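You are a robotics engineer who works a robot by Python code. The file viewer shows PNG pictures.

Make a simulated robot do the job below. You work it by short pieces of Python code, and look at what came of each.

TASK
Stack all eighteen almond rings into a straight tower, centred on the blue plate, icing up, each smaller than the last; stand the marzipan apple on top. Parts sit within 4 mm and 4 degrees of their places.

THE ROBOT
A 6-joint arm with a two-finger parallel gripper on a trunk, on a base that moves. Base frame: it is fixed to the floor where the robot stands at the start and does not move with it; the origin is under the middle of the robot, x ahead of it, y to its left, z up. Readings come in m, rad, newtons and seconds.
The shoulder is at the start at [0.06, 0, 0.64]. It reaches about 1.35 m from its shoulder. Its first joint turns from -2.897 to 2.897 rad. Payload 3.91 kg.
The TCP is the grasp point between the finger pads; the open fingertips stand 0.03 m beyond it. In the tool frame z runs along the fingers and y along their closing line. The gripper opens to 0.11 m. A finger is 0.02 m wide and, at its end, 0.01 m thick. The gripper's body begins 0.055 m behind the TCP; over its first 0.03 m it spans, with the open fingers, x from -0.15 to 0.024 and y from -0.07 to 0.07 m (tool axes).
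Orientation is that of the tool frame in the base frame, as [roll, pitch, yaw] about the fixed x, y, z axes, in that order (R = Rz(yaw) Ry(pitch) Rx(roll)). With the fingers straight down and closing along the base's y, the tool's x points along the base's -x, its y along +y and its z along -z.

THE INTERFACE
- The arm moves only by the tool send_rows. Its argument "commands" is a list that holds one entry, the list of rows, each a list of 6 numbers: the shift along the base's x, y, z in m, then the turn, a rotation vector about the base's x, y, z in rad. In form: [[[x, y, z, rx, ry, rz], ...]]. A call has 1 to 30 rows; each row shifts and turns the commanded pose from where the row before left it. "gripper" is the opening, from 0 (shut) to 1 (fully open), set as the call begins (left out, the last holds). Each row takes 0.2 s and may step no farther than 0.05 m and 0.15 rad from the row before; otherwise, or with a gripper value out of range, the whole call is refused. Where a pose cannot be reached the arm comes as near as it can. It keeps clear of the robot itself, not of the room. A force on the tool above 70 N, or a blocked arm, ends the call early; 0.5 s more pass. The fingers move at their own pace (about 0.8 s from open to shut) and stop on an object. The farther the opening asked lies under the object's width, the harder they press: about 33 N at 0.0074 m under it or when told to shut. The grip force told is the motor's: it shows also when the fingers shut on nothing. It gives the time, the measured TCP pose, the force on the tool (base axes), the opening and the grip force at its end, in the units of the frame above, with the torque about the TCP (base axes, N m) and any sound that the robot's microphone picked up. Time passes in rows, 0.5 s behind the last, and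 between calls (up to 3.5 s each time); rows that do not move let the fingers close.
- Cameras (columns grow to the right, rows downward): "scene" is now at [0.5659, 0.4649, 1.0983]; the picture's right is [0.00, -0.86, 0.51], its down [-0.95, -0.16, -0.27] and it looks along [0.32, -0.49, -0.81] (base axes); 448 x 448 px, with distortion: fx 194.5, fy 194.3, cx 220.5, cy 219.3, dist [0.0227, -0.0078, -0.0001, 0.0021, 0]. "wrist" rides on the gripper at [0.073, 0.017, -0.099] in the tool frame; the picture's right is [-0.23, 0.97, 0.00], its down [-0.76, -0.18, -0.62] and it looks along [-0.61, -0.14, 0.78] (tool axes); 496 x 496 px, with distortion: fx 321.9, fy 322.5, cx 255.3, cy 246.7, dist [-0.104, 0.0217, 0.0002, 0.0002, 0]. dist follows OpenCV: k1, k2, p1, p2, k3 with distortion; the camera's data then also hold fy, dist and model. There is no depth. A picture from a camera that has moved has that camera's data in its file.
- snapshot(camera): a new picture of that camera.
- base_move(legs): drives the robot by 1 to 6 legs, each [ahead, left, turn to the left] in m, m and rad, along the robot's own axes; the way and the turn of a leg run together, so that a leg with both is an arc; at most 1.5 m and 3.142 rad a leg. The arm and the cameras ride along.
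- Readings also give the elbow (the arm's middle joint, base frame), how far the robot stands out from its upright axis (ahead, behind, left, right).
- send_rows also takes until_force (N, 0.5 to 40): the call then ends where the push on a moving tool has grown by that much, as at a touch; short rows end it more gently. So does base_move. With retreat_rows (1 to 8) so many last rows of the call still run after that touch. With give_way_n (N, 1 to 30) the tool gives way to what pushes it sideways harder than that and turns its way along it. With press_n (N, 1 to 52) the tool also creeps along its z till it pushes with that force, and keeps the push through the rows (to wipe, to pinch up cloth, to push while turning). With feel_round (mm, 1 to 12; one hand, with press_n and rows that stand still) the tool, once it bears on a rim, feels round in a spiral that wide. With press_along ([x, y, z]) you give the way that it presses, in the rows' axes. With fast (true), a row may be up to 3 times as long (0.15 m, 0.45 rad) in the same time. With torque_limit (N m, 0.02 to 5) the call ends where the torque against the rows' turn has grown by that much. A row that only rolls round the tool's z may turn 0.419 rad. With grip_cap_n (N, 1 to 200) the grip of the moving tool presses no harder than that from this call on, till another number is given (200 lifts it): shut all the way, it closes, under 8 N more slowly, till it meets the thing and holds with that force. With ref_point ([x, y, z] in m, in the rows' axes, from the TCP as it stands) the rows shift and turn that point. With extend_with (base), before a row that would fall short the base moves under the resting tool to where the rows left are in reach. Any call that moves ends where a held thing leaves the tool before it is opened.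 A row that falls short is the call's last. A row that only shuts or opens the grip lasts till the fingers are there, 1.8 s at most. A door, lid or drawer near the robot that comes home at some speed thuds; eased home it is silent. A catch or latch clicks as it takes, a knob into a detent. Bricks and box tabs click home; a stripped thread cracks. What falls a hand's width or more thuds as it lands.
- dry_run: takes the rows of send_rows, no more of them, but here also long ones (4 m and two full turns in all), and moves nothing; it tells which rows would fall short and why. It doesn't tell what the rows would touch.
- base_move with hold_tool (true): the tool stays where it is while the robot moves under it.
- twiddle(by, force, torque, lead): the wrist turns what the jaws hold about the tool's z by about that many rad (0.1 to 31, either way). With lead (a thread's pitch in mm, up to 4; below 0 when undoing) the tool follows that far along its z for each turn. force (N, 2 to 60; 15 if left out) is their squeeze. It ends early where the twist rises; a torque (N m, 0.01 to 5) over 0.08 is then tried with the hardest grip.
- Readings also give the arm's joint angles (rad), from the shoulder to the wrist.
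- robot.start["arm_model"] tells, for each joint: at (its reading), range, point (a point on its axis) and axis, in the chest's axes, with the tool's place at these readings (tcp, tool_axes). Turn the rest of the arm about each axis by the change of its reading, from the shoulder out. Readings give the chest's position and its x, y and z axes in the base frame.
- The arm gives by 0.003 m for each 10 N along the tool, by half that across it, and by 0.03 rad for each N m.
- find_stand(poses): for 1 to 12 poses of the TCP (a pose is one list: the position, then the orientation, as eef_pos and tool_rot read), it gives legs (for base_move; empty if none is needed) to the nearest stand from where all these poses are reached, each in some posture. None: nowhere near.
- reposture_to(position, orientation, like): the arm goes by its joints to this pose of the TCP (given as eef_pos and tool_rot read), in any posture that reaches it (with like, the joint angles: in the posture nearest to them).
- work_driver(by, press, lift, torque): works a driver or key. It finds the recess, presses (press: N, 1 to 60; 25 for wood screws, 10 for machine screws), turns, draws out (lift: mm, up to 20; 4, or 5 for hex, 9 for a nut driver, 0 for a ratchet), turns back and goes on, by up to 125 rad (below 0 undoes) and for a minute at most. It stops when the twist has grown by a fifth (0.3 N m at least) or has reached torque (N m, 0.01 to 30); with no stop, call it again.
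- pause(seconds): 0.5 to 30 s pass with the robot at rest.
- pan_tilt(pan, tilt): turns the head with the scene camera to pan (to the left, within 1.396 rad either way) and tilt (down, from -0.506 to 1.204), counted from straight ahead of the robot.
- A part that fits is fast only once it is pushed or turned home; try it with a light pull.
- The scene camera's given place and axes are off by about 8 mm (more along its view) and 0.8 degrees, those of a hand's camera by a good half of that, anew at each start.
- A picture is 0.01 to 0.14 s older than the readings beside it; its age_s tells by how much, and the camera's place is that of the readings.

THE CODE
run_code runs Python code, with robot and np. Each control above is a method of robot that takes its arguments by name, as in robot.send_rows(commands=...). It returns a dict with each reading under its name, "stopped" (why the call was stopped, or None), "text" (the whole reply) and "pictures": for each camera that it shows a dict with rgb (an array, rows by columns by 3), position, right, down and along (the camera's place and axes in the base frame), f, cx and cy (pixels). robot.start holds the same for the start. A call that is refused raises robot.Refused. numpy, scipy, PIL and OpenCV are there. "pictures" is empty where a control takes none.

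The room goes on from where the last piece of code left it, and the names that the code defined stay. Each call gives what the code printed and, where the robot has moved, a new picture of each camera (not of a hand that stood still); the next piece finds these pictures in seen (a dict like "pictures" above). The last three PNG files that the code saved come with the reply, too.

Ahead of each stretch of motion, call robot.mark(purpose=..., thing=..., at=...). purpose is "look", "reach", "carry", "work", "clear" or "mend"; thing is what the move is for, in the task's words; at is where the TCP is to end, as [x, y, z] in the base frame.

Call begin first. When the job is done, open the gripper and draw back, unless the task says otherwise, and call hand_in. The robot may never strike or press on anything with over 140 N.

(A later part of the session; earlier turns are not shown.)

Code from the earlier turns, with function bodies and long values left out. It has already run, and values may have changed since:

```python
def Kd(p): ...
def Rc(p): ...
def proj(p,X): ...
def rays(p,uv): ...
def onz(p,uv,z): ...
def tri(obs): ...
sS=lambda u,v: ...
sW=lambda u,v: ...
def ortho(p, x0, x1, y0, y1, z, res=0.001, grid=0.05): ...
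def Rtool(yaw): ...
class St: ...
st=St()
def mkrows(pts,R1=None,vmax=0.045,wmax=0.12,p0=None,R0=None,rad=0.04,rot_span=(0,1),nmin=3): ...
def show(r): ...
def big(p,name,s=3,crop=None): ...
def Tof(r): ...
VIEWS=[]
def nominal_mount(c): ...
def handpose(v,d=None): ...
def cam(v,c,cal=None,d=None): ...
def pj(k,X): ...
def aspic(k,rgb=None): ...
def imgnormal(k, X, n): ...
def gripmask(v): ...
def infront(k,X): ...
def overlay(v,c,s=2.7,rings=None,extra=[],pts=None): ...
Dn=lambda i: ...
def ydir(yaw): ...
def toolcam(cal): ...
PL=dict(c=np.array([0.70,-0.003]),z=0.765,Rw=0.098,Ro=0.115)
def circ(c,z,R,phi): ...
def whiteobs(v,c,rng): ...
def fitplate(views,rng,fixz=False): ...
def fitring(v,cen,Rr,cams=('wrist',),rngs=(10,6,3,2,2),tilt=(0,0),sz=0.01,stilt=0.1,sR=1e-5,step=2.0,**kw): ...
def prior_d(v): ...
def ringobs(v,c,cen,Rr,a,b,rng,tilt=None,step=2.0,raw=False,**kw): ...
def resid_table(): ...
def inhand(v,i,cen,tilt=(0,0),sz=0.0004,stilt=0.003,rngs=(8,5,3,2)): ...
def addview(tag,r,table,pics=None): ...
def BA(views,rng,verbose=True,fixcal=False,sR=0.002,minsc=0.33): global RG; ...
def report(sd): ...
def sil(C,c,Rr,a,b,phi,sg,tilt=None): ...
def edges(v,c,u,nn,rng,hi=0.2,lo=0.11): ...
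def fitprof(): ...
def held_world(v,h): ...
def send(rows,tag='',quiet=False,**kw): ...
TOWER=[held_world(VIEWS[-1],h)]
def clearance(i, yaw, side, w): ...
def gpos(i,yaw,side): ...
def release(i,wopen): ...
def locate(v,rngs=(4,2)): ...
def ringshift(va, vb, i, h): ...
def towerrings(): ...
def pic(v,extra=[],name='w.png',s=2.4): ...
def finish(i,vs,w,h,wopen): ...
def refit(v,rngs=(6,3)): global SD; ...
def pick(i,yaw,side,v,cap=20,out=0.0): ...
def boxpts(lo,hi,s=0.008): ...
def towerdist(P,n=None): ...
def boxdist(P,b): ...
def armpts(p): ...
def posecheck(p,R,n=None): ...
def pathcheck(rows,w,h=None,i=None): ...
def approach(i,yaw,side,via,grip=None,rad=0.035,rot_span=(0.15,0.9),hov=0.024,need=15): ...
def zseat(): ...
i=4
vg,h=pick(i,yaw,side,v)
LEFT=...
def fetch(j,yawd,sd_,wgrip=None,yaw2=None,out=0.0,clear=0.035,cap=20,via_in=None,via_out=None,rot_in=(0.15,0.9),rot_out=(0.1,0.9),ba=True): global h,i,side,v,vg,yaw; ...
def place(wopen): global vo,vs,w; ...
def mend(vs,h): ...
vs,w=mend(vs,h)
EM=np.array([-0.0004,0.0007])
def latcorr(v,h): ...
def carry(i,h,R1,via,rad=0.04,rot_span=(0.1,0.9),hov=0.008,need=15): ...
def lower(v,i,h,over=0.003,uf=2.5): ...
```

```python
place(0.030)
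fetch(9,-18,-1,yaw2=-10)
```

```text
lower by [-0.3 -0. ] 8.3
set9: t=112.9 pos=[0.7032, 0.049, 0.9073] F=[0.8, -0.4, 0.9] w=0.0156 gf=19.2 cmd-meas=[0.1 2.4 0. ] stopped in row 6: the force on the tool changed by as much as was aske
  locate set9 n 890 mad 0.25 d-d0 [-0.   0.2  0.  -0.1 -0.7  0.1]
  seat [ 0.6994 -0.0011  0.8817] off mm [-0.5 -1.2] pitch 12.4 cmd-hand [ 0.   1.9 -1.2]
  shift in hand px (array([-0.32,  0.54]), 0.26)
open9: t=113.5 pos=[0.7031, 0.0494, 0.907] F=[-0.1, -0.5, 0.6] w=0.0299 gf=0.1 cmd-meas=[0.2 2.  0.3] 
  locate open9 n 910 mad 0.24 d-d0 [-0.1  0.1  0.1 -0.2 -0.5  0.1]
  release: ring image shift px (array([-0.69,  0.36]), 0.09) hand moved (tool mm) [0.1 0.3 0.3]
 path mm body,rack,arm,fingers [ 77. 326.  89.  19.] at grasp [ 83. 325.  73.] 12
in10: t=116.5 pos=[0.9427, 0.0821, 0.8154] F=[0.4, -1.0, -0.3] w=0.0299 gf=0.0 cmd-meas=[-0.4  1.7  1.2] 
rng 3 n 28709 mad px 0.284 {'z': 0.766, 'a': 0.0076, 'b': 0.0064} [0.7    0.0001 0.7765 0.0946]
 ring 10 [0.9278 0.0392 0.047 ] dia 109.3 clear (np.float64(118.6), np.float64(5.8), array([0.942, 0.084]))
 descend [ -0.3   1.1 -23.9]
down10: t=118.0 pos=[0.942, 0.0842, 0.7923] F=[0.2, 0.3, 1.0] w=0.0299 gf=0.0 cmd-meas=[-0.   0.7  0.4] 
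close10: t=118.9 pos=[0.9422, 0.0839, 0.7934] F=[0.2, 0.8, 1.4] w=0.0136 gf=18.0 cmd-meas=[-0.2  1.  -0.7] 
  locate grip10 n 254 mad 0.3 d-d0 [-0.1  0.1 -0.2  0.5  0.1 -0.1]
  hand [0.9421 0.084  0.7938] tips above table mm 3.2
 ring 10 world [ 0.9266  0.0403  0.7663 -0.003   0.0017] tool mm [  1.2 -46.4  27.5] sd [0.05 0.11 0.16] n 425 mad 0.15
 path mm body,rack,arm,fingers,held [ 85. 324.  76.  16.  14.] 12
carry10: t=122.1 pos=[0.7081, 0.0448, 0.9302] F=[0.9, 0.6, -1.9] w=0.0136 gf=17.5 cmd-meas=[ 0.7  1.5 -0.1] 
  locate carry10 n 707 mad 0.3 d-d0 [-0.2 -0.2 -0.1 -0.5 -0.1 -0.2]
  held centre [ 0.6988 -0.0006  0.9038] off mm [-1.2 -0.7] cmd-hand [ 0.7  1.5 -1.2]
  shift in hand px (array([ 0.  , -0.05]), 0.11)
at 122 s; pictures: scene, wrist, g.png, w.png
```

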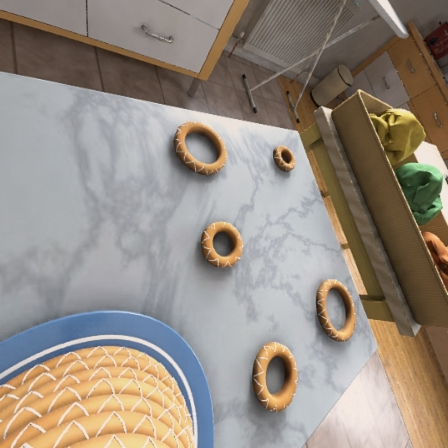

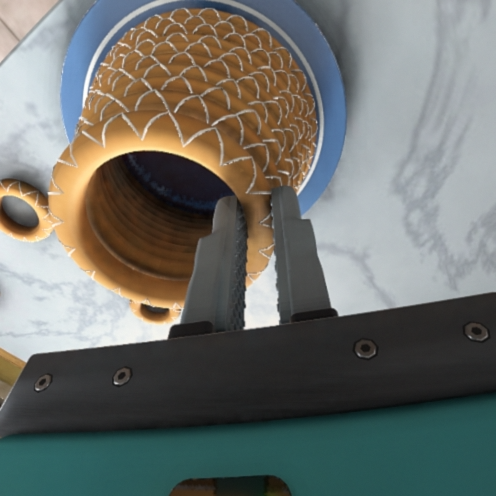

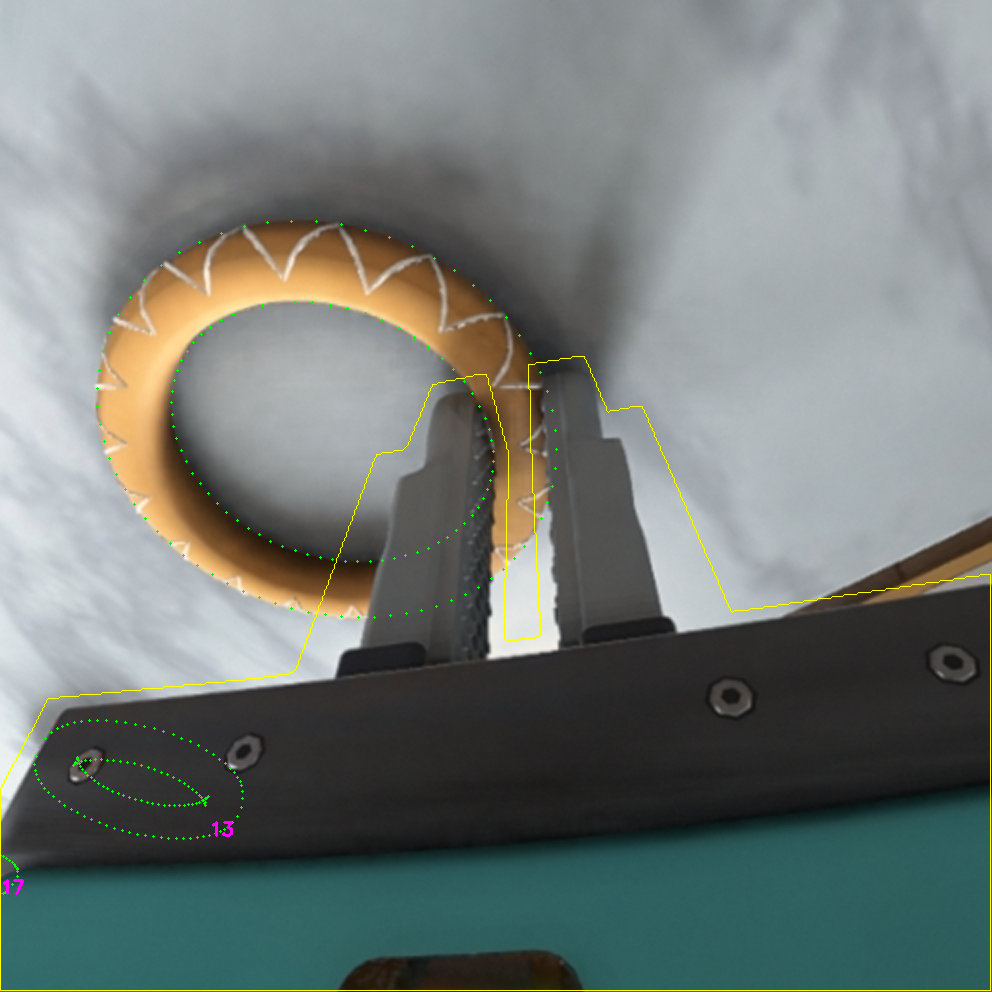

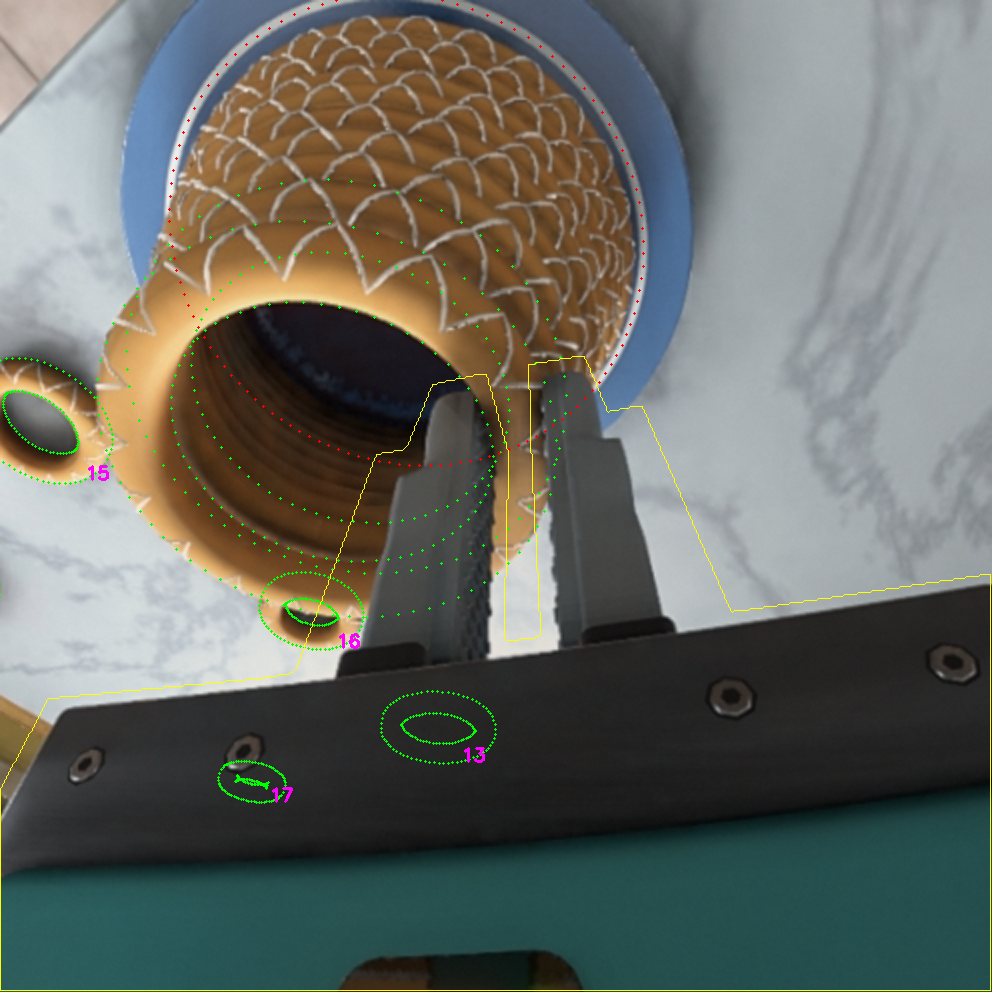

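```python
place(0.030)
fetch(10,-15,-1,yaw2=-3)
```

```text
lower by [0.6 0.3] 9.2
set10: t=123.9 pos=[0.7095, 0.0447, 0.9206] F=[-0.1, 0.3, 1.4] w=0.0136 gf=17.6 cmd-meas=[-0.2  1.8  0. ] stopped in row 6: the force on the tool changed by as much as was aske
  locate set10 n 720 mad 0.27 d-d0 [-0.4  0.3  0.  -0.2 -0.1 -0.3]
  seat [ 0.6996 -0.0003  0.8945] off mm [-0.4 -0.4] pitch 12.8 cmd-hand [ 0.4  1.4 -1.4]
  shift in hand px (array([0.04, 0.04]), 0.11)
open10: t=124.5 pos=[0.7091, 0.0439, 0.9214] F=[-0.4, -1.6, -1.3] w=0.0298 gf=0.2 cmd-meas=[ 0.2  2.6 -0.8] 
  locate open10 n 695 mad 0.3 d-d0 [ 0.1 -0.1 -0.3 -0.1 -0.2 -0.2]
  release: ring image shift px (array([ 0.53, -1.69]), 0.16) hand moved (tool mm) [-0.7 -0.7  0.3]
 path mm body,rack,arm,fingers [ 78. 389. 148.  25.] at grasp [168. 752. 196.] 16
in11: t=128.6 pos=[0.748, -0.3415, 0.8163] F=[-0.4, -0.9, -0.5] w=0.0298 gf=0.1 cmd-meas=[0.7 0.9 0.3] 
rng 3 n 29017 mad px 0.285 {'z': 0.7659, 'a': 0.0076, 'b': 0.0064} [0.7    0.0001 0.7764 0.0946]
 ring 11 [ 0.7376 -0.3824  0.0434] dia 101.9 clear (np.float64(77.7), np.float64(5.6), array([ 0.749, -0.34 ]))
 descend [  2.    0.9 -24.4]
down11: t=130.1 pos=[0.7499, -0.3406, 0.7923] F=[0.1, 1.5, 0.5] w=0.0298 gf=0.0 cmd-meas=[ 0.8  0.8 -0.1] 
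close11: t=131.2 pos=[0.7495, -0.3406, 0.7927] F=[-0.2, 1.5, 2.2] w=0.0162 gf=18.9 cmd-meas=[ 1.2  0.8 -0.5] 
  locate grip11 n 11 mad 0.39 d-d0 [-0.2  0.3  0.1  0.1  0.1  0. ]
  hand [ 0.7496 -0.3406  0.7931] tips above table mm 2.5
 ring 11 world [ 0.7386 -0.3821  0.7664 -0.0061  0.0005] tool mm [  0.  -43.   26.8] sd [0.06 0.1  0.15] n 382 mad 0.21
 path mm body,rack,arm,fingers,held [102. 407. 172.  15.  14.] 16
carry11: t=136.0 pos=[0.702, 0.0423, 0.943] F=[-0.4, -1.2, -0.5] w=0.0159 gf=19.4 cmd-meas=[-0.1  1.5 -1. ] 
  locate carry11 n 592 mad 0.24 d-d0 [ 0.   0.2 -0.2  0.3 -0.2  0.3]
  held centre [ 0.6994 -0.0004  0.9168] off mm [-0.6 -0.5] cmd-hand [ 0.3  1.1 -1.5]
  shift in hand px (array([-0.07,  0.  ]), 0.2)
at 136 s; pictures: scene, wrist, g.png, w.png
```

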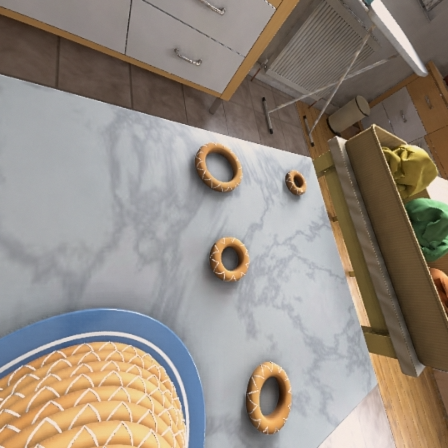

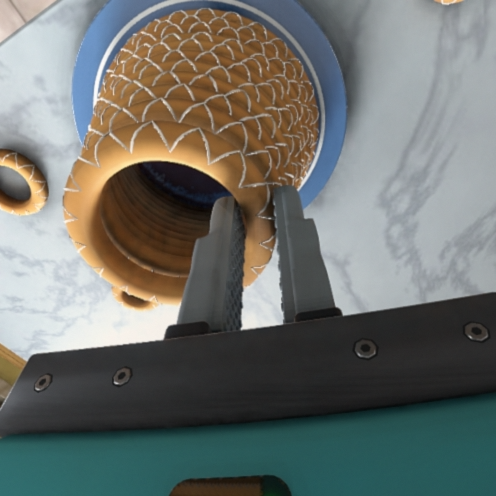

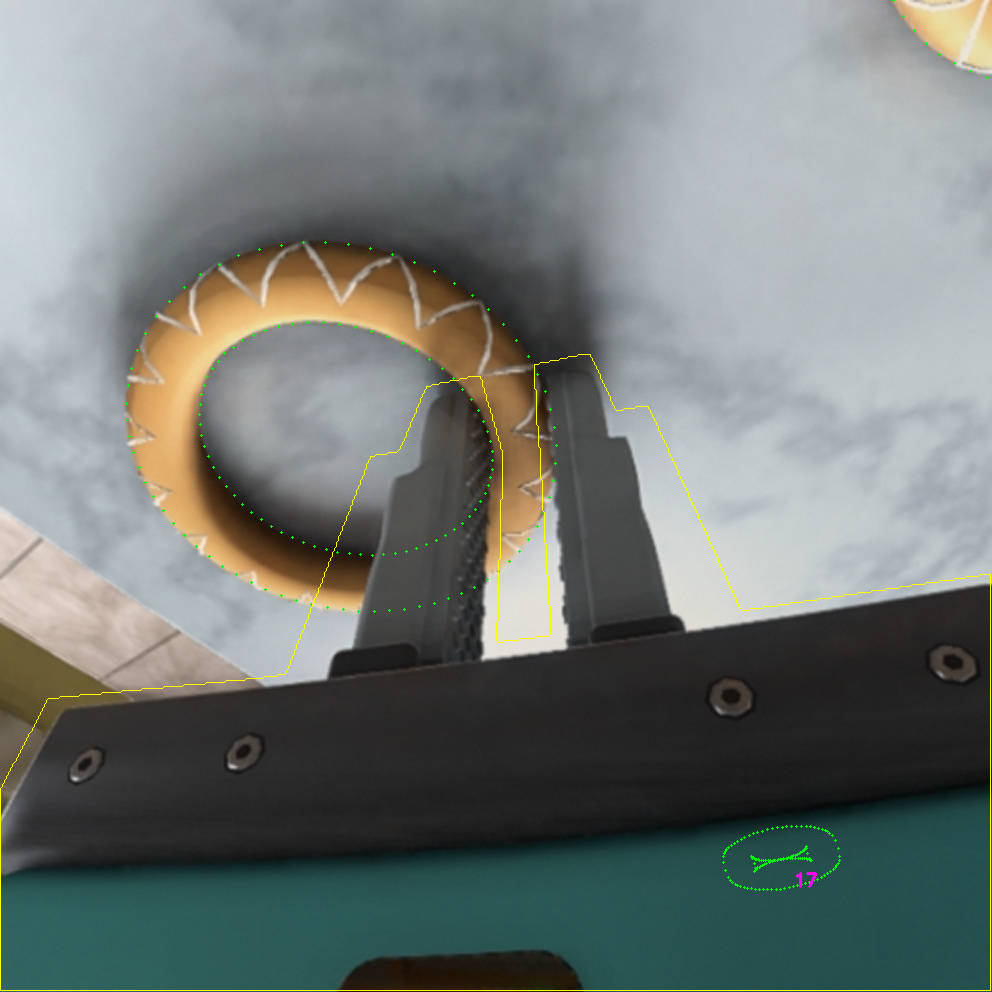

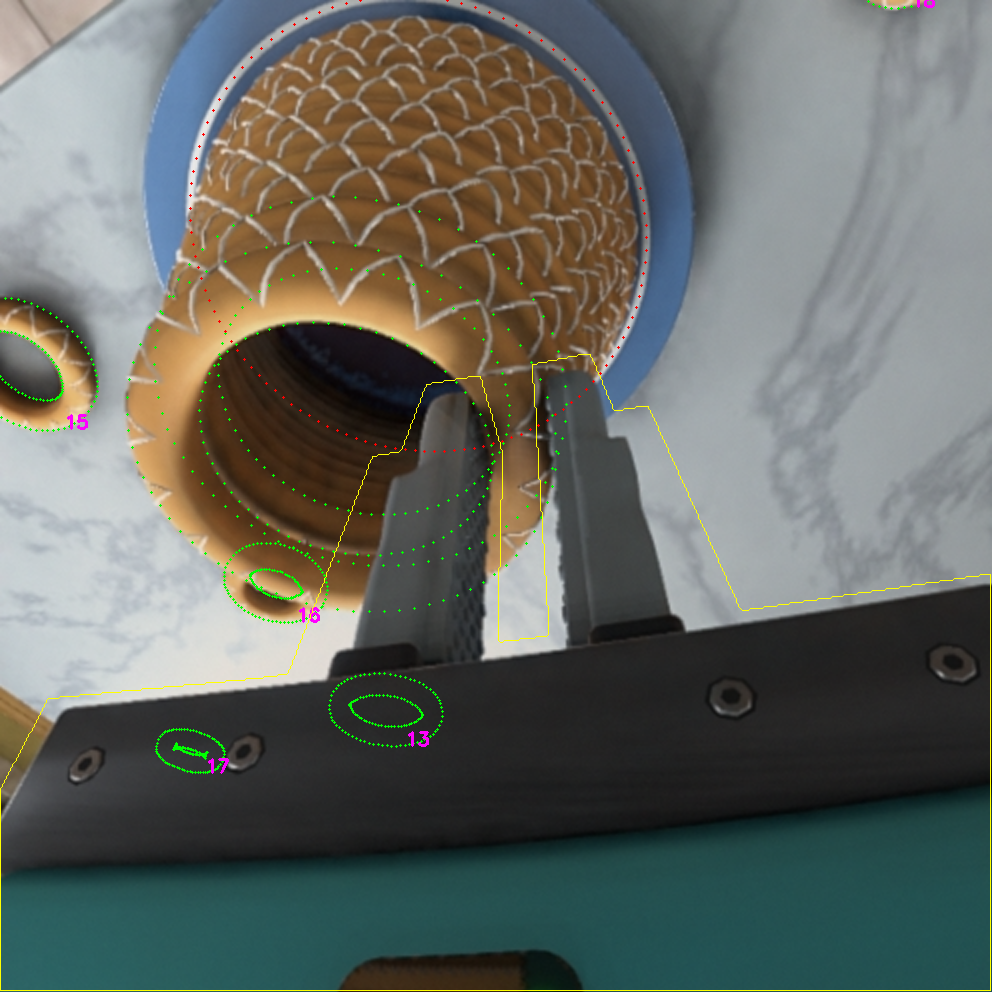

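```python
place(0.030)
vin12=len(VIEWS)
fetch(11,8,0,wgrip=0.11,yaw2=0,cap=12,clear=0.04)
big(VIEWS[vin12]['pics']['wrist'],'ap.png',2.5)
```

```text
lower by [0.2 0.2] 9.5
set11: t=137.6 pos=[0.7011, 0.0428, 0.9332] F=[-0.8, 0.3, 0.5] w=0.0159 gf=19.0 cmd-meas=[1.  1.2 0. ] stopped in row 6: the force on the tool changed by as much as was aske
  locate set11 n 602 mad 0.25 d-d0 [ 0.2  0.1 -0.1 -0.  -0.5  0. ]
  seat [0.6996 0.0008 0.9072] off mm [-0.4  0.7] pitch 12.6 cmd-hand [ 0.3  0.2 -0.7]
  shift in hand px (array([-0.09,  0.13]), 0.18)
open11: t=138.1 pos=[0.7008, 0.0434, 0.933] F=[-0.6, 0.3, 0.1] w=0.0302 gf=0.0 cmd-meas=[1.3 0.6 0.2] 
  locate open11 n 596 mad 0.25 d-d0 [ 0.5  0.1 -0.3  0.2 -0.7  0. ]
  release: ring image shift px (array([ 1.8 , -0.32]), 0.11) hand moved (tool mm) [-0.  -0.8  0.3]
 path mm body,rack,arm,fingers [ 78.  28. 148.  31.] at grasp [225.  26. 258.] 15
in12: t=141.7 pos=[0.6085, 0.3757, 0.8166] F=[0.1, 0.2, -0.1] w=0.1096 gf=0.1 cmd-meas=[0.3 2.3 0. ] 
rng 3 n 29759 mad px 0.284 {'z': 0.7659, 'a': 0.0076, 'b': 0.0064} [0.7    0.0001 0.7764 0.0946]
 ring 12 [0.6088 0.3781 0.0395] dia 94.2 clear (np.float64(87.6), np.float64(7.7), array([0.609, 0.378]))
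 descend [ -0.2   1.2 -24.7]
down12: t=143.2 pos=[0.6079, 0.3793, 0.7934] F=[-0.3, 0.1, 0.0] w=0.1096 gf=0.1 cmd-meas=[ 0.7 -0.  -1.5] 
close12: t=145.1 pos=[0.6083, 0.3779, 0.7935] F=[-0.7, -0.1, -0.2] w=0.094 gf=9.5 cmd-meas=[ 0.3  1.4 -1.6] 
  locate grip12 n 250 mad 0.2 d-d0 [-0.2  0.3 -0.1  0.2  0.4  0.3]
  hand [0.6079 0.3793 0.7937] tips above table mm 3.1
 ring 12 world [ 0.6087  0.379   0.7657  0.0003 -0.0018] tool mm [-0.8 -0.4 28. ] sd [0.06 0.04 0.11] n 663 mad 0.2
 path mm body,rack,arm,fingers,held [104.  24. 174.  17.  14.] 16
carry12: t=149.1 pos=[0.6968, -0.0004, 0.9565] F=[0.0, -0.4, -0.1] w=0.094 gf=10.3 cmd-meas=[ 2.   1.6 -0.7] 
  locate carry12 n 630 mad 0.29 d-d0 [-0.   0.  -0.1  0.  -0.2 -0.1]
  held centre [ 0.6976 -0.0007  0.9293] off mm [-2.5 -0.8] cmd-hand [ 2.1  1.6 -1.5]
  shift in hand px (array([ 0.03, -0.  ]), 0.18)
at 149 s; pictures: scene, wrist, g.png, w.png, ap.png
```

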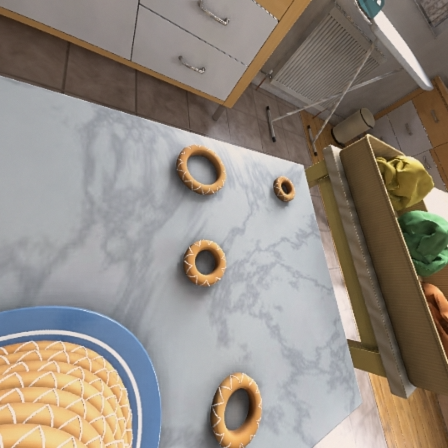

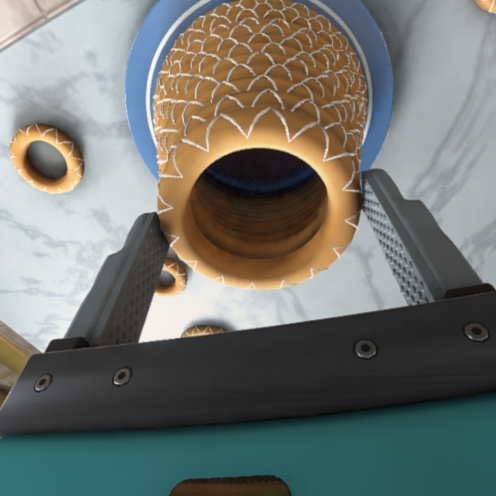

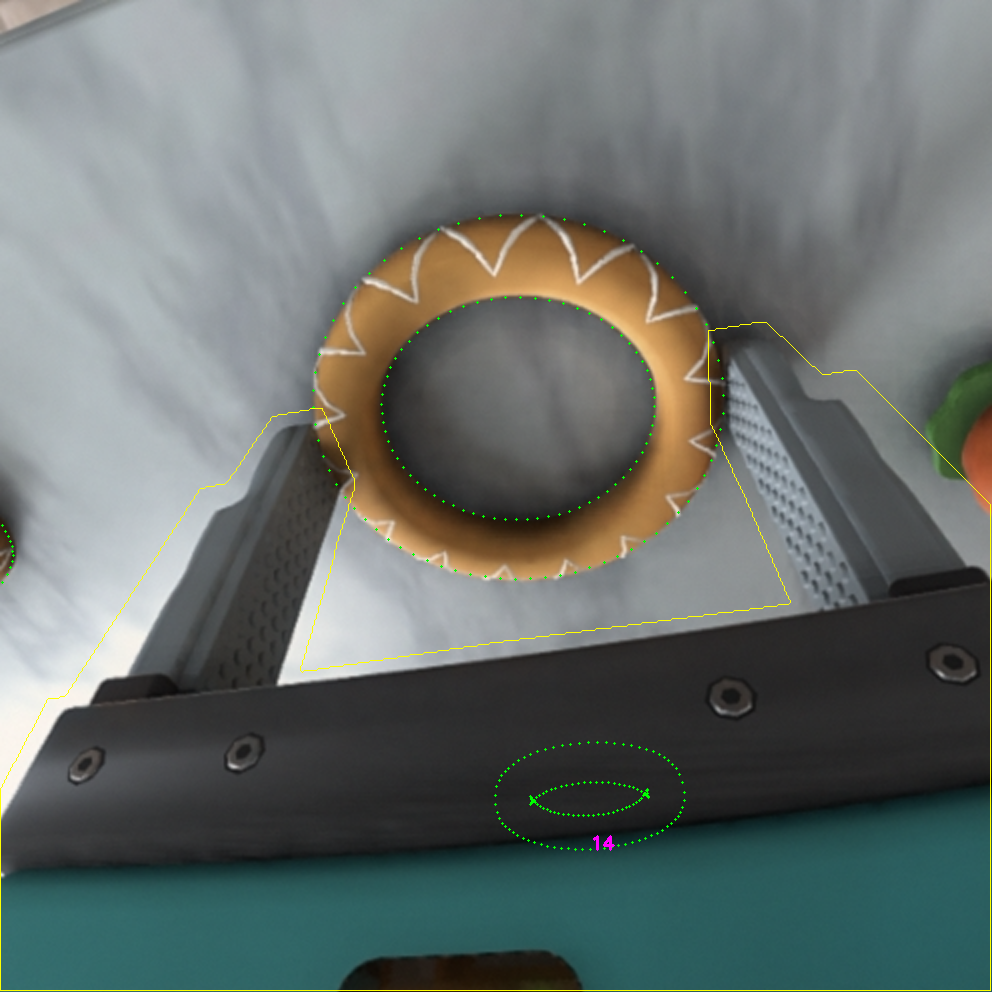

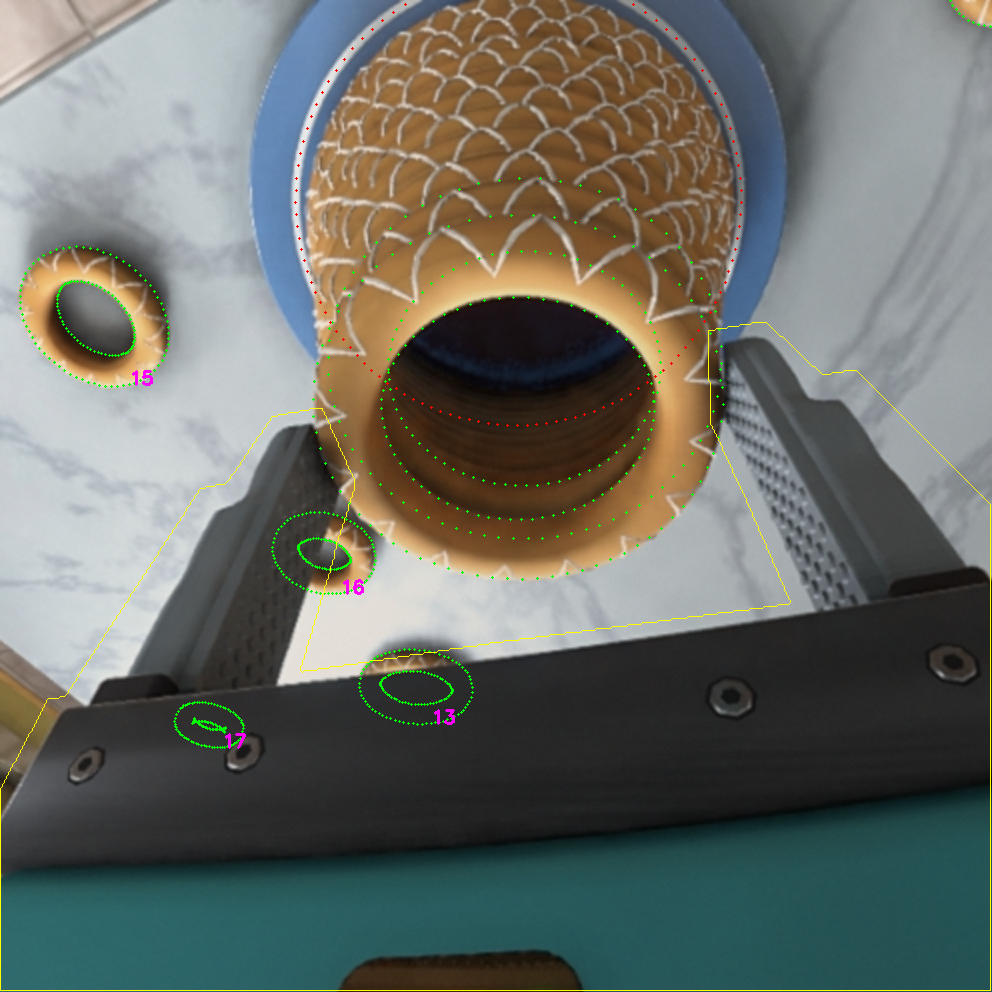

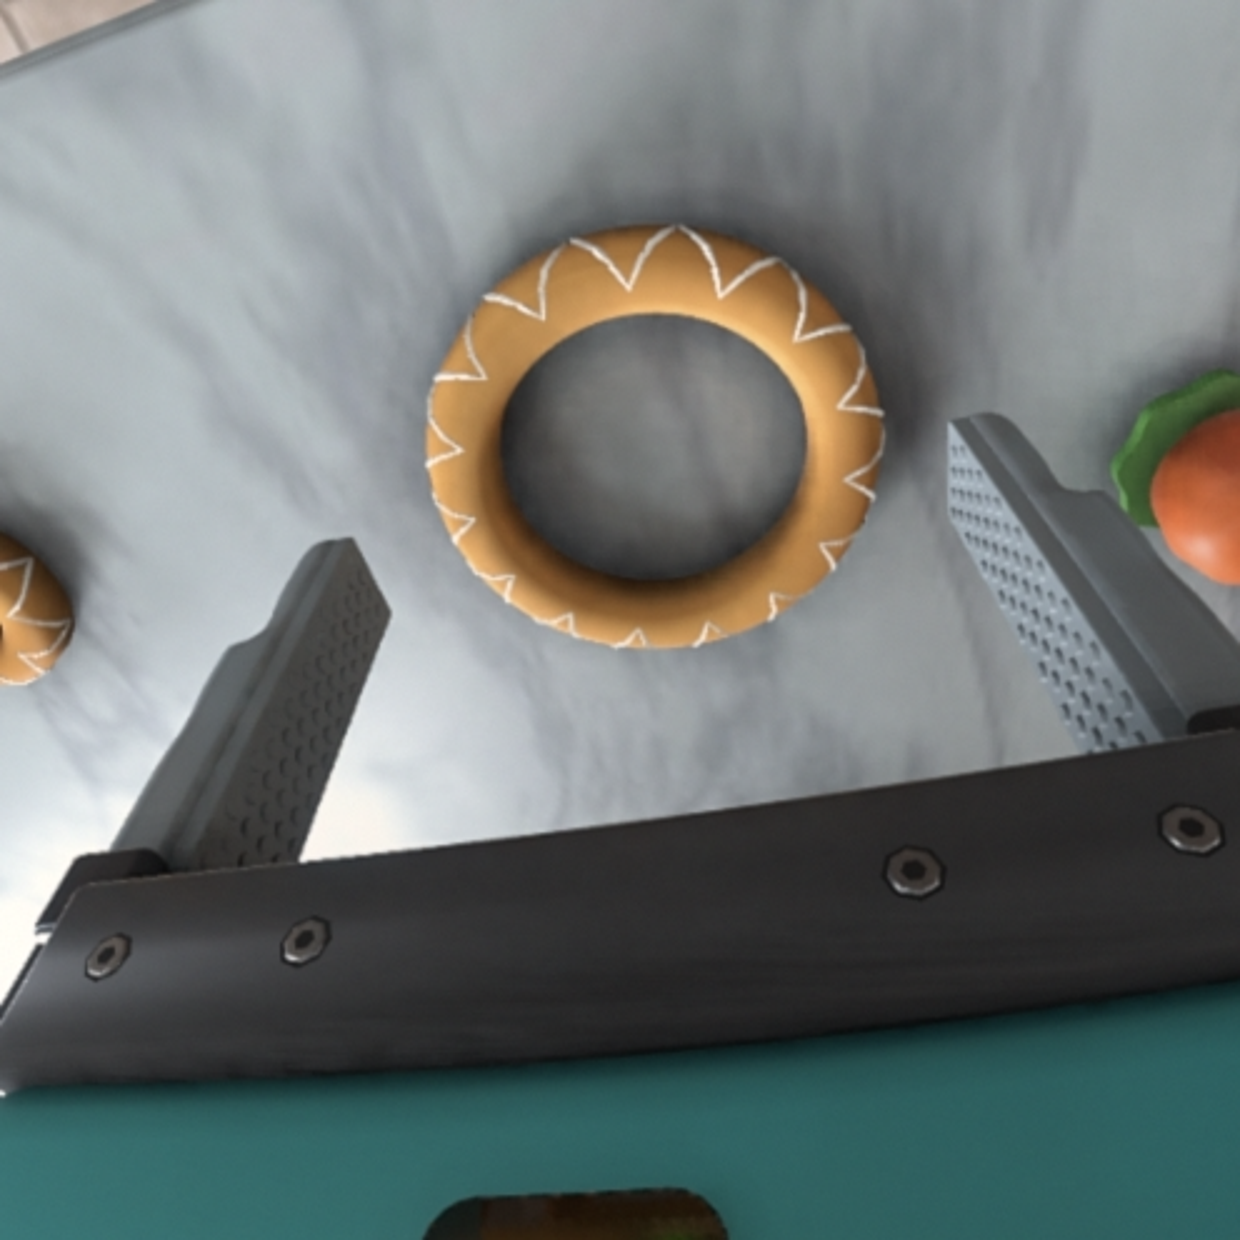

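```python
EM=np.array([0.0002,0.0009])
place(0.108)
fetch(12,0,0,wgrip=0.104,cap=12,clear=0.04)
```

```text
lower by [1.3 0.4] 9.5
set12: t=150.8 pos=[0.7001, 0.0003, 0.9478] F=[-1.1, -0.1, 0.5] w=0.094 gf=10.0 cmd-meas=[0.  1.3 0. ] stopped in row 6: the force on the tool changed by as much as was aske
  locate set12 n 606 mad 0.29 d-d0 [ 0.1  0.  -0.1 -0.  -0.4 -0.1]
  seat [0.6995 0.0001 0.9195] off mm [-0.5 -0. ] pitch 12.3 cmd-hand [1.5 1.2 0.3]
  shift in hand px (array([ 0.03, -0.  ]), 0.17)
open12: t=151.3 pos=[0.7, 0.0003, 0.9475] F=[0.4, -0.2, -0.2] w=0.108 gf=0.0 cmd-meas=[0.1 1.3 0.3] 
  locate open12 n 632 mad 0.29 d-d0 [ 0.2  0.  -0.1 -0.1 -0.5 -0.1]
  release: ring image shift px (array([0.17, 0.18]), 0.07) hand moved (tool mm) [ 0.  -0.   0.3]
 path mm body,rack,arm,fingers [ 80. 448.  49.  33.] at grasp [144. 571.  39.] 16
in13: t=155.7 pos=[1.0159, -0.1476, 0.8169] F=[0.2, 1.2, -0.1] w=0.1037 gf=0.0 cmd-meas=[ 0.2  1.4 -0.3] 
rng 3 n 30105 mad px 0.284 {'z': 0.7659, 'a': 0.0076, 'b': 0.0064} [0.7    0.0001 0.7764 0.0946]
 ring 13 [ 1.0161 -0.1463  0.0357] dia 86.6 clear (np.float64(102.0), np.float64(8.6), array([ 1.016, -0.146]))
 descend [  0.1   1.  -24.3]
down13: t=157.2 pos=[1.0146, -0.1471, 0.7928] F=[-0.9, 0.7, -0.7] w=0.1037 gf=0.0 cmd-meas=[ 1.6  1.9 -0.5] 
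close13: t=159.3 pos=[1.0144, -0.1467, 0.7925] F=[0.4, -0.5, 0.4] w=0.0855 gf=10.1 cmd-meas=[ 1.8  1.5 -0.2] 
  locate grip13 n 10 mad 0.17 d-d0 [-0.  -0.   0.1 -0.1 -0.  -0. ]
  hand [ 1.0151 -0.1461  0.7925] tips above table mm 1.9
 ring 13 world [ 1.0162 -0.1461  0.7662 -0.0003 -0.0028] tool mm [-1.  -0.1 26.3] sd [0.07 0.04 0.12] n 513 mad 0.17
 path mm body,rack,arm,fingers,held [102. 456.  40.  15.  14.] 16
carry13: t=163.5 pos=[0.6983, -0.0012, 0.9656] F=[0.5, 0.2, -0.9] w=0.0855 gf=9.5 cmd-meas=[0.9 2.3 1. ] 
  locate carry13 n 434 mad 0.26 d-d0 [ 0.1  0.6 -0.1  0.5 -0.4 -0.1]
  held centre [0.6998 0.0003 0.9395] off mm [-0.3  0.2] cmd-hand [0.5 0.8 0.8]
  shift in hand px (array([-0.  ,  0.24]), 0.11)
at 163 s; pictures: scene, wrist, g.png, w.png
```

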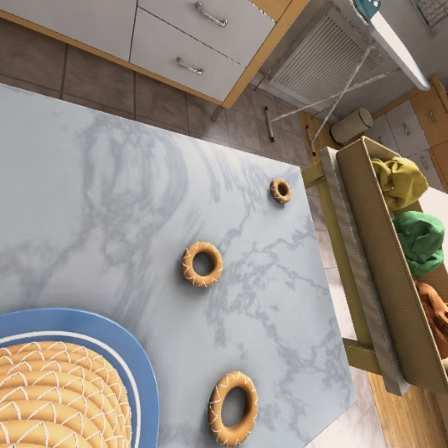

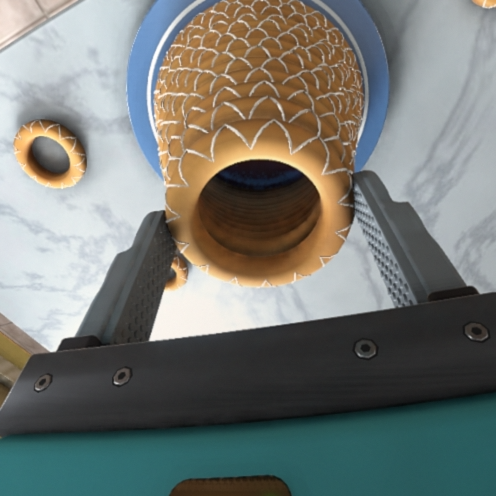

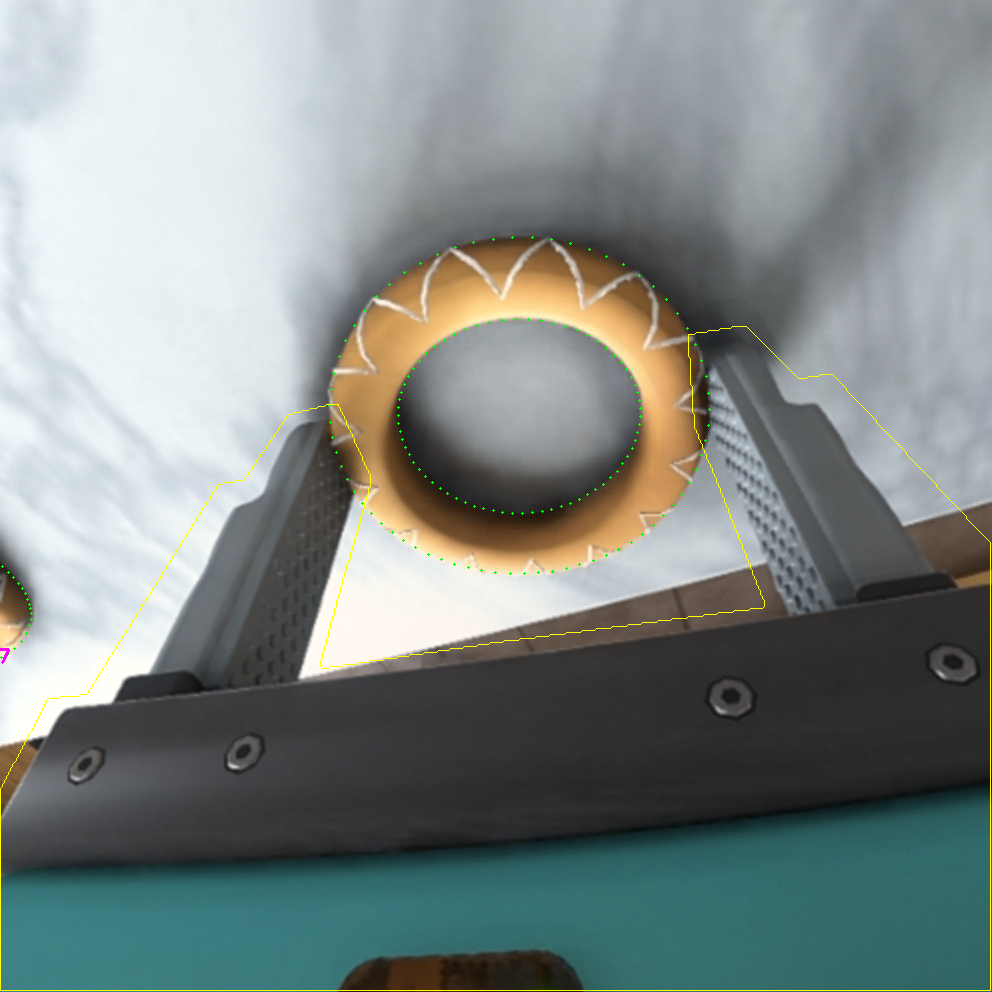

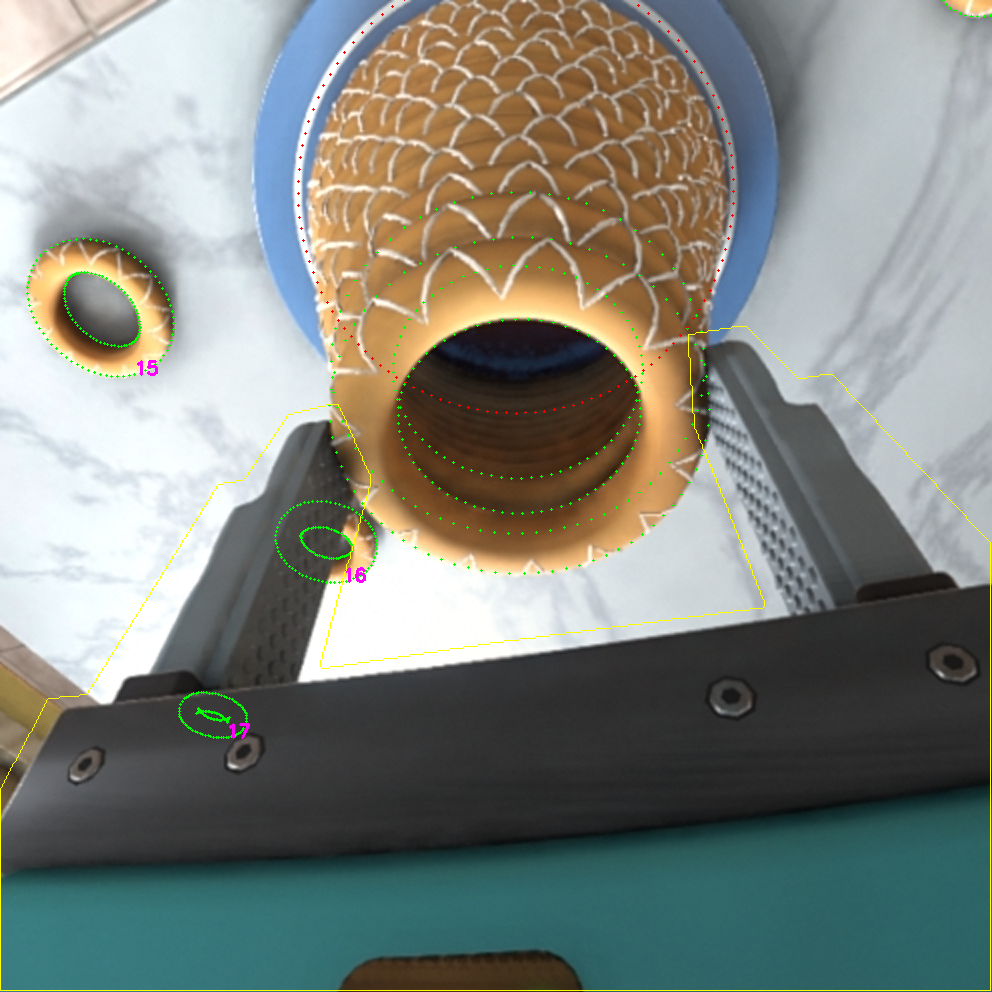

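```python
place(0.100)
vin14=len(VIEWS)
fetch(13,-4,0,wgrip=0.096,cap=12,clear=0.04)
```

```text
lower by [ 0.1 -0.1] 7.2
set13: t=165.3 pos=[0.698, -0.0017, 0.9578] F=[1.2, 0.4, 1.1] w=0.0855 gf=9.4 cmd-meas=[1.3 2.7 0. ] stopped in row 6: the force on the tool changed by as much as was aske
  locate set13 n 462 mad 0.25 d-d0 [ 0.4  0.4 -0.2  0.4 -0.6 -0.3]
  seat [ 0.6995 -0.0006  0.9321] off mm [-0.6 -0.7] pitch 12.6 cmd-hand [ 0.9  1.5 -0.7]
  shift in hand px (array([-0.01,  0.25]), 0.12)
open13: t=165.9 pos=[0.698, -0.0017, 0.9575] F=[0.5, 0.8, 0.8] w=0.0995 gf=0.0 cmd-meas=[1.3 2.7 0.3] 
  locate open13 n 498 mad 0.31 d-d0 [ 0.3  0.4 -0.2  0.4 -0.5 -0.2]
  release: ring image shift px (array([0.06, 0.44]), 0.07) hand moved (tool mm) [ 0.1 -0.   0.3]
 path mm body,rack,arm,fingers [ 78.  28. 148.  31.] at grasp [238.  25. 211.] 17
in14: t=170.5 pos=[0.7956, 0.3933, 0.8157] F=[0.0, -0.1, -0.2] w=0.0964 gf=0.1 cmd-meas=[-0.6  2.   0.9] 
rng 3 n 30474 mad px 0.285 {'z': 0.7659, 'a': 0.0076, 'b': 0.0064} [0.7    0.0001 0.7764 0.0946]
 ring 14 [0.795  0.3952 0.032 ] dia 79.2 clear (np.float64(176.9), np.float64(8.6), array([0.795, 0.395]))
 descend [  0.2   1.  -24. ]
down14: t=172.0 pos=[0.7953, 0.394, 0.7929] F=[0.3, -0.4, 0.5] w=0.0964 gf=0.2 cmd-meas=[-0.1  2.3 -0.3] 
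close14: t=174.2 pos=[0.7952, 0.3942, 0.7929] F=[0.1, 0.0, -0.7] w=0.076 gf=9.6 cmd-meas=[ 0.   2.1 -0.3] 
  hand [0.7949 0.3946 0.7936] tips above table mm 3.0
 ring 14 world [ 0.7951  0.394   0.7666 -0.0024 -0.0004] tool mm [-0.3 -0.4 27. ] sd [0.08 0.04 0.14] n 641 mad 0.29
 path mm body,rack,arm,fingers,held [103.  24. 173.  16.  14.] 17
carry14: t=179.1 pos=[0.7, -0.0001, 0.9799] F=[-0.7, 0.3, 0.1] w=0.076 gf=10.2 cmd-meas=[-0.   1.5 -0.1] 
  locate carry14 n 474 mad 0.3 d-d0 [-0.1  0.2  0.1 -0.  -0.2  0.1]
  held centre [ 0.7    -0.      0.9535] off mm [-0.1 -0.1] cmd-hand [ 0.2  0.9 -0.6]
  shift in hand px (array([ 0.01, -0.  ]), 0.13)
at 179 s; pictures: scene, wrist, g.png, w.png
```

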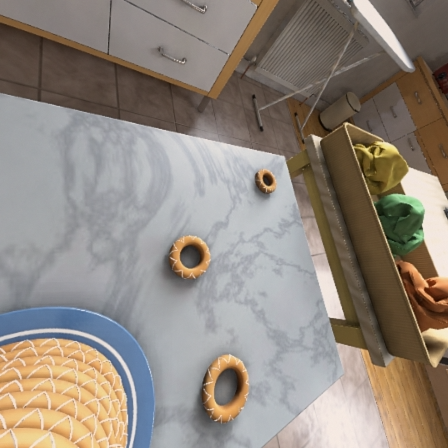

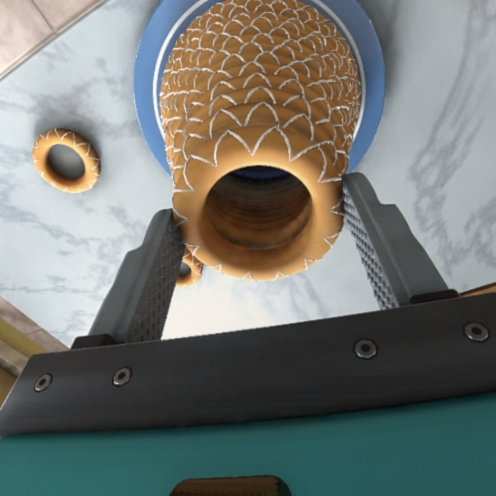

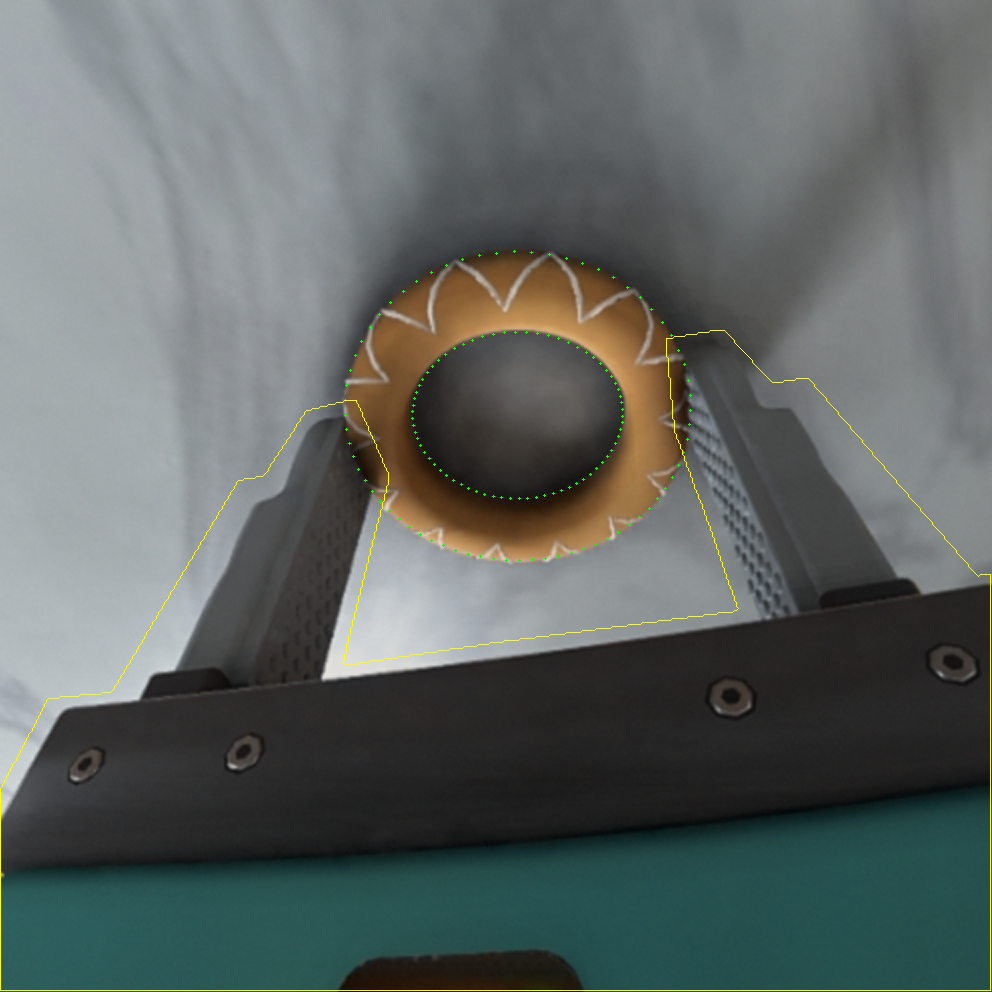

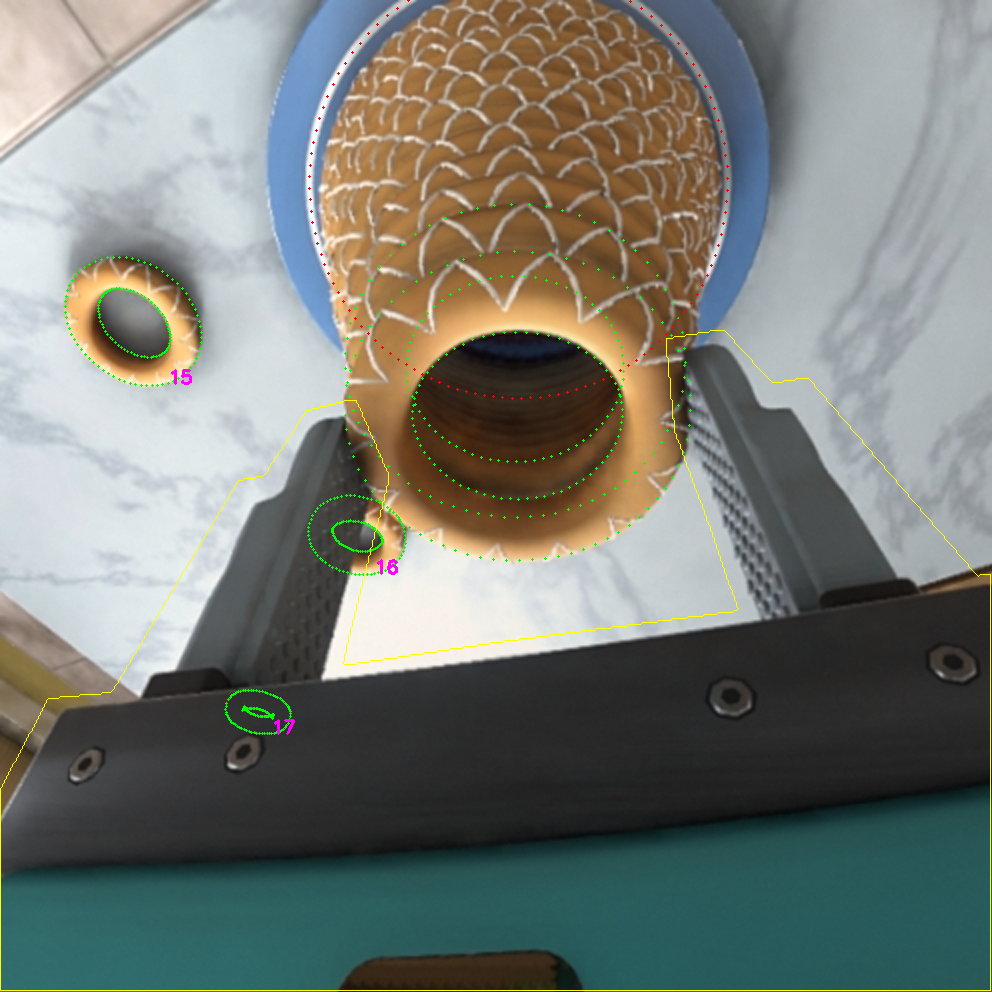

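```python
place(0.092)
for j in (14,15,16,17):
    print(j+1,[(y,np.round(1000*np.array(posecheck(gpos(j,0,0),Rtool(np.radians(y)),j))).astype(int).tolist()) for y in (-20,-5,10,25)])
fetch(14,-4,0,wgrip=0.088,cap=12,clear=0.04)
```

```text
lower by [0.1 0.1] 8.7
set14: t=180.9 pos=[0.6987, 0.0007, 0.97] F=[0.3, -0.2, 0.4] w=0.076 gf=9.5 cmd-meas=[1.3 0.8 0. ] stopped in row 6: the force on the tool changed by as much as was aske
  locate set14 n 477 mad 0.28 d-d0 [-0.  -0.   0.  -0.2 -0.3  0. ]
  seat [0.6997 0.0003 0.9441] off mm [-0.3  0.2] pitch 12.0 cmd-hand [ 0.5  0.7 -1.1]
  shift in hand px (array([0., 0.]), 0.14)
open14: t=181.5 pos=[0.6987, 0.0007, 0.9697] F=[-0.1, 0.6, -0.1] w=0.0921 gf=0.1 cmd-meas=[1.3 0.8 0.3] 
  locate open14 n 510 mad 0.29 d-d0 [-0.   0.1  0.  -0.1 -0.3 -0.1]
  release: ring image shift px (array([-0.18,  0.41]), 0.08) hand moved (tool mm) [0.  0.1 0.3]
15 [(-20, [48, 622, 97]), (-5, [58, 635, 97]), (10, [54, 611, 97]), (25, [37, 578, 97])]
16 [(-20, [33, 568, 44]), (-5, [35, 579, 44]), (10, [55, 561, 44]), (25, [62, 526, 44])]
17 [(-20, [268, 749, 94]), (-5, [270, 759, 94]), (10, [284, 766, 94]), (25, [297, 730, 94])]
18 [(-20, [15, 227, 100]), (-5, [42, 227, 100]), (10, [57, 196, 100]), (25, [58, 163, 100])]
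 path mm body,rack,arm,fingers [ 65. 455. 105.  29.] at grasp [ 58. 636.  97.] 13
in15: t=185.0 pos=[0.6938, -0.2121, 0.8176] F=[-0.3, -0.6, 0.3] w=0.0877 gf=0.1 cmd-meas=[-0.4 -0.4 -1. ] 
rng 3 n 30745 mad px 0.285 {'z': 0.7659, 'a': 0.0076, 'b': 0.0064} [0.7    0.0001 0.7764 0.0946]
 ring 15 [ 0.6935 -0.2125  0.0283] dia 71.8 clear (np.float64(43.2), np.float64(8.0), array([ 0.693, -0.213]))
 descend [  0.1   0.  -24.7]
down15: t=186.6 pos=[0.6933, -0.2142, 0.7934] F=[-0.1, 0.8, 0.0] w=0.0877 gf=0.0 cmd-meas=[ 0.2  1.7 -1.5] 
close15: t=188.4 pos=[0.6938, -0.2137, 0.7935] F=[0.3, -0.8, -0.2] w=0.0718 gf=9.6 cmd-meas=[-0.3  1.2 -1.6] 
  locate grip15 n 18 mad 0.21 d-d0 [ 0.   0.   0.  -0.  -0.1  0. ]
  hand [ 0.6944 -0.2134  0.7943] tips above table mm 3.7
 ring 15 world [ 0.6936 -0.2138  0.7661 -0.004   0.0019] tool mm [ 0.6 -0.4 28.1] sd [0.08 0.05 0.15] n 543 mad 0.25
 path mm body,rack,arm,fingers,held [ 59. 465.  98.  17.  14.] 13
carry15: t=192.4 pos=[0.7012, -0.0003, 0.9953] F=[0.4, -0.2, -0.4] w=0.0718 gf=10.1 cmd-meas=[-0.3  1.6 -2.1] 
  locate carry15 n 254 mad 0.21 d-d0 [-0.2  0.4 -0.1  0.4  0.  -0.1]
  held centre [0.7006 0.0006 0.967 ] off mm [0.6 0.5] cmd-hand [-0.5  0.3 -1.9]
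  shift in hand px (array([0.04, 0.18]), 0.09)
at 192 s; pictures: scene, wrist, g.png, w.png
```

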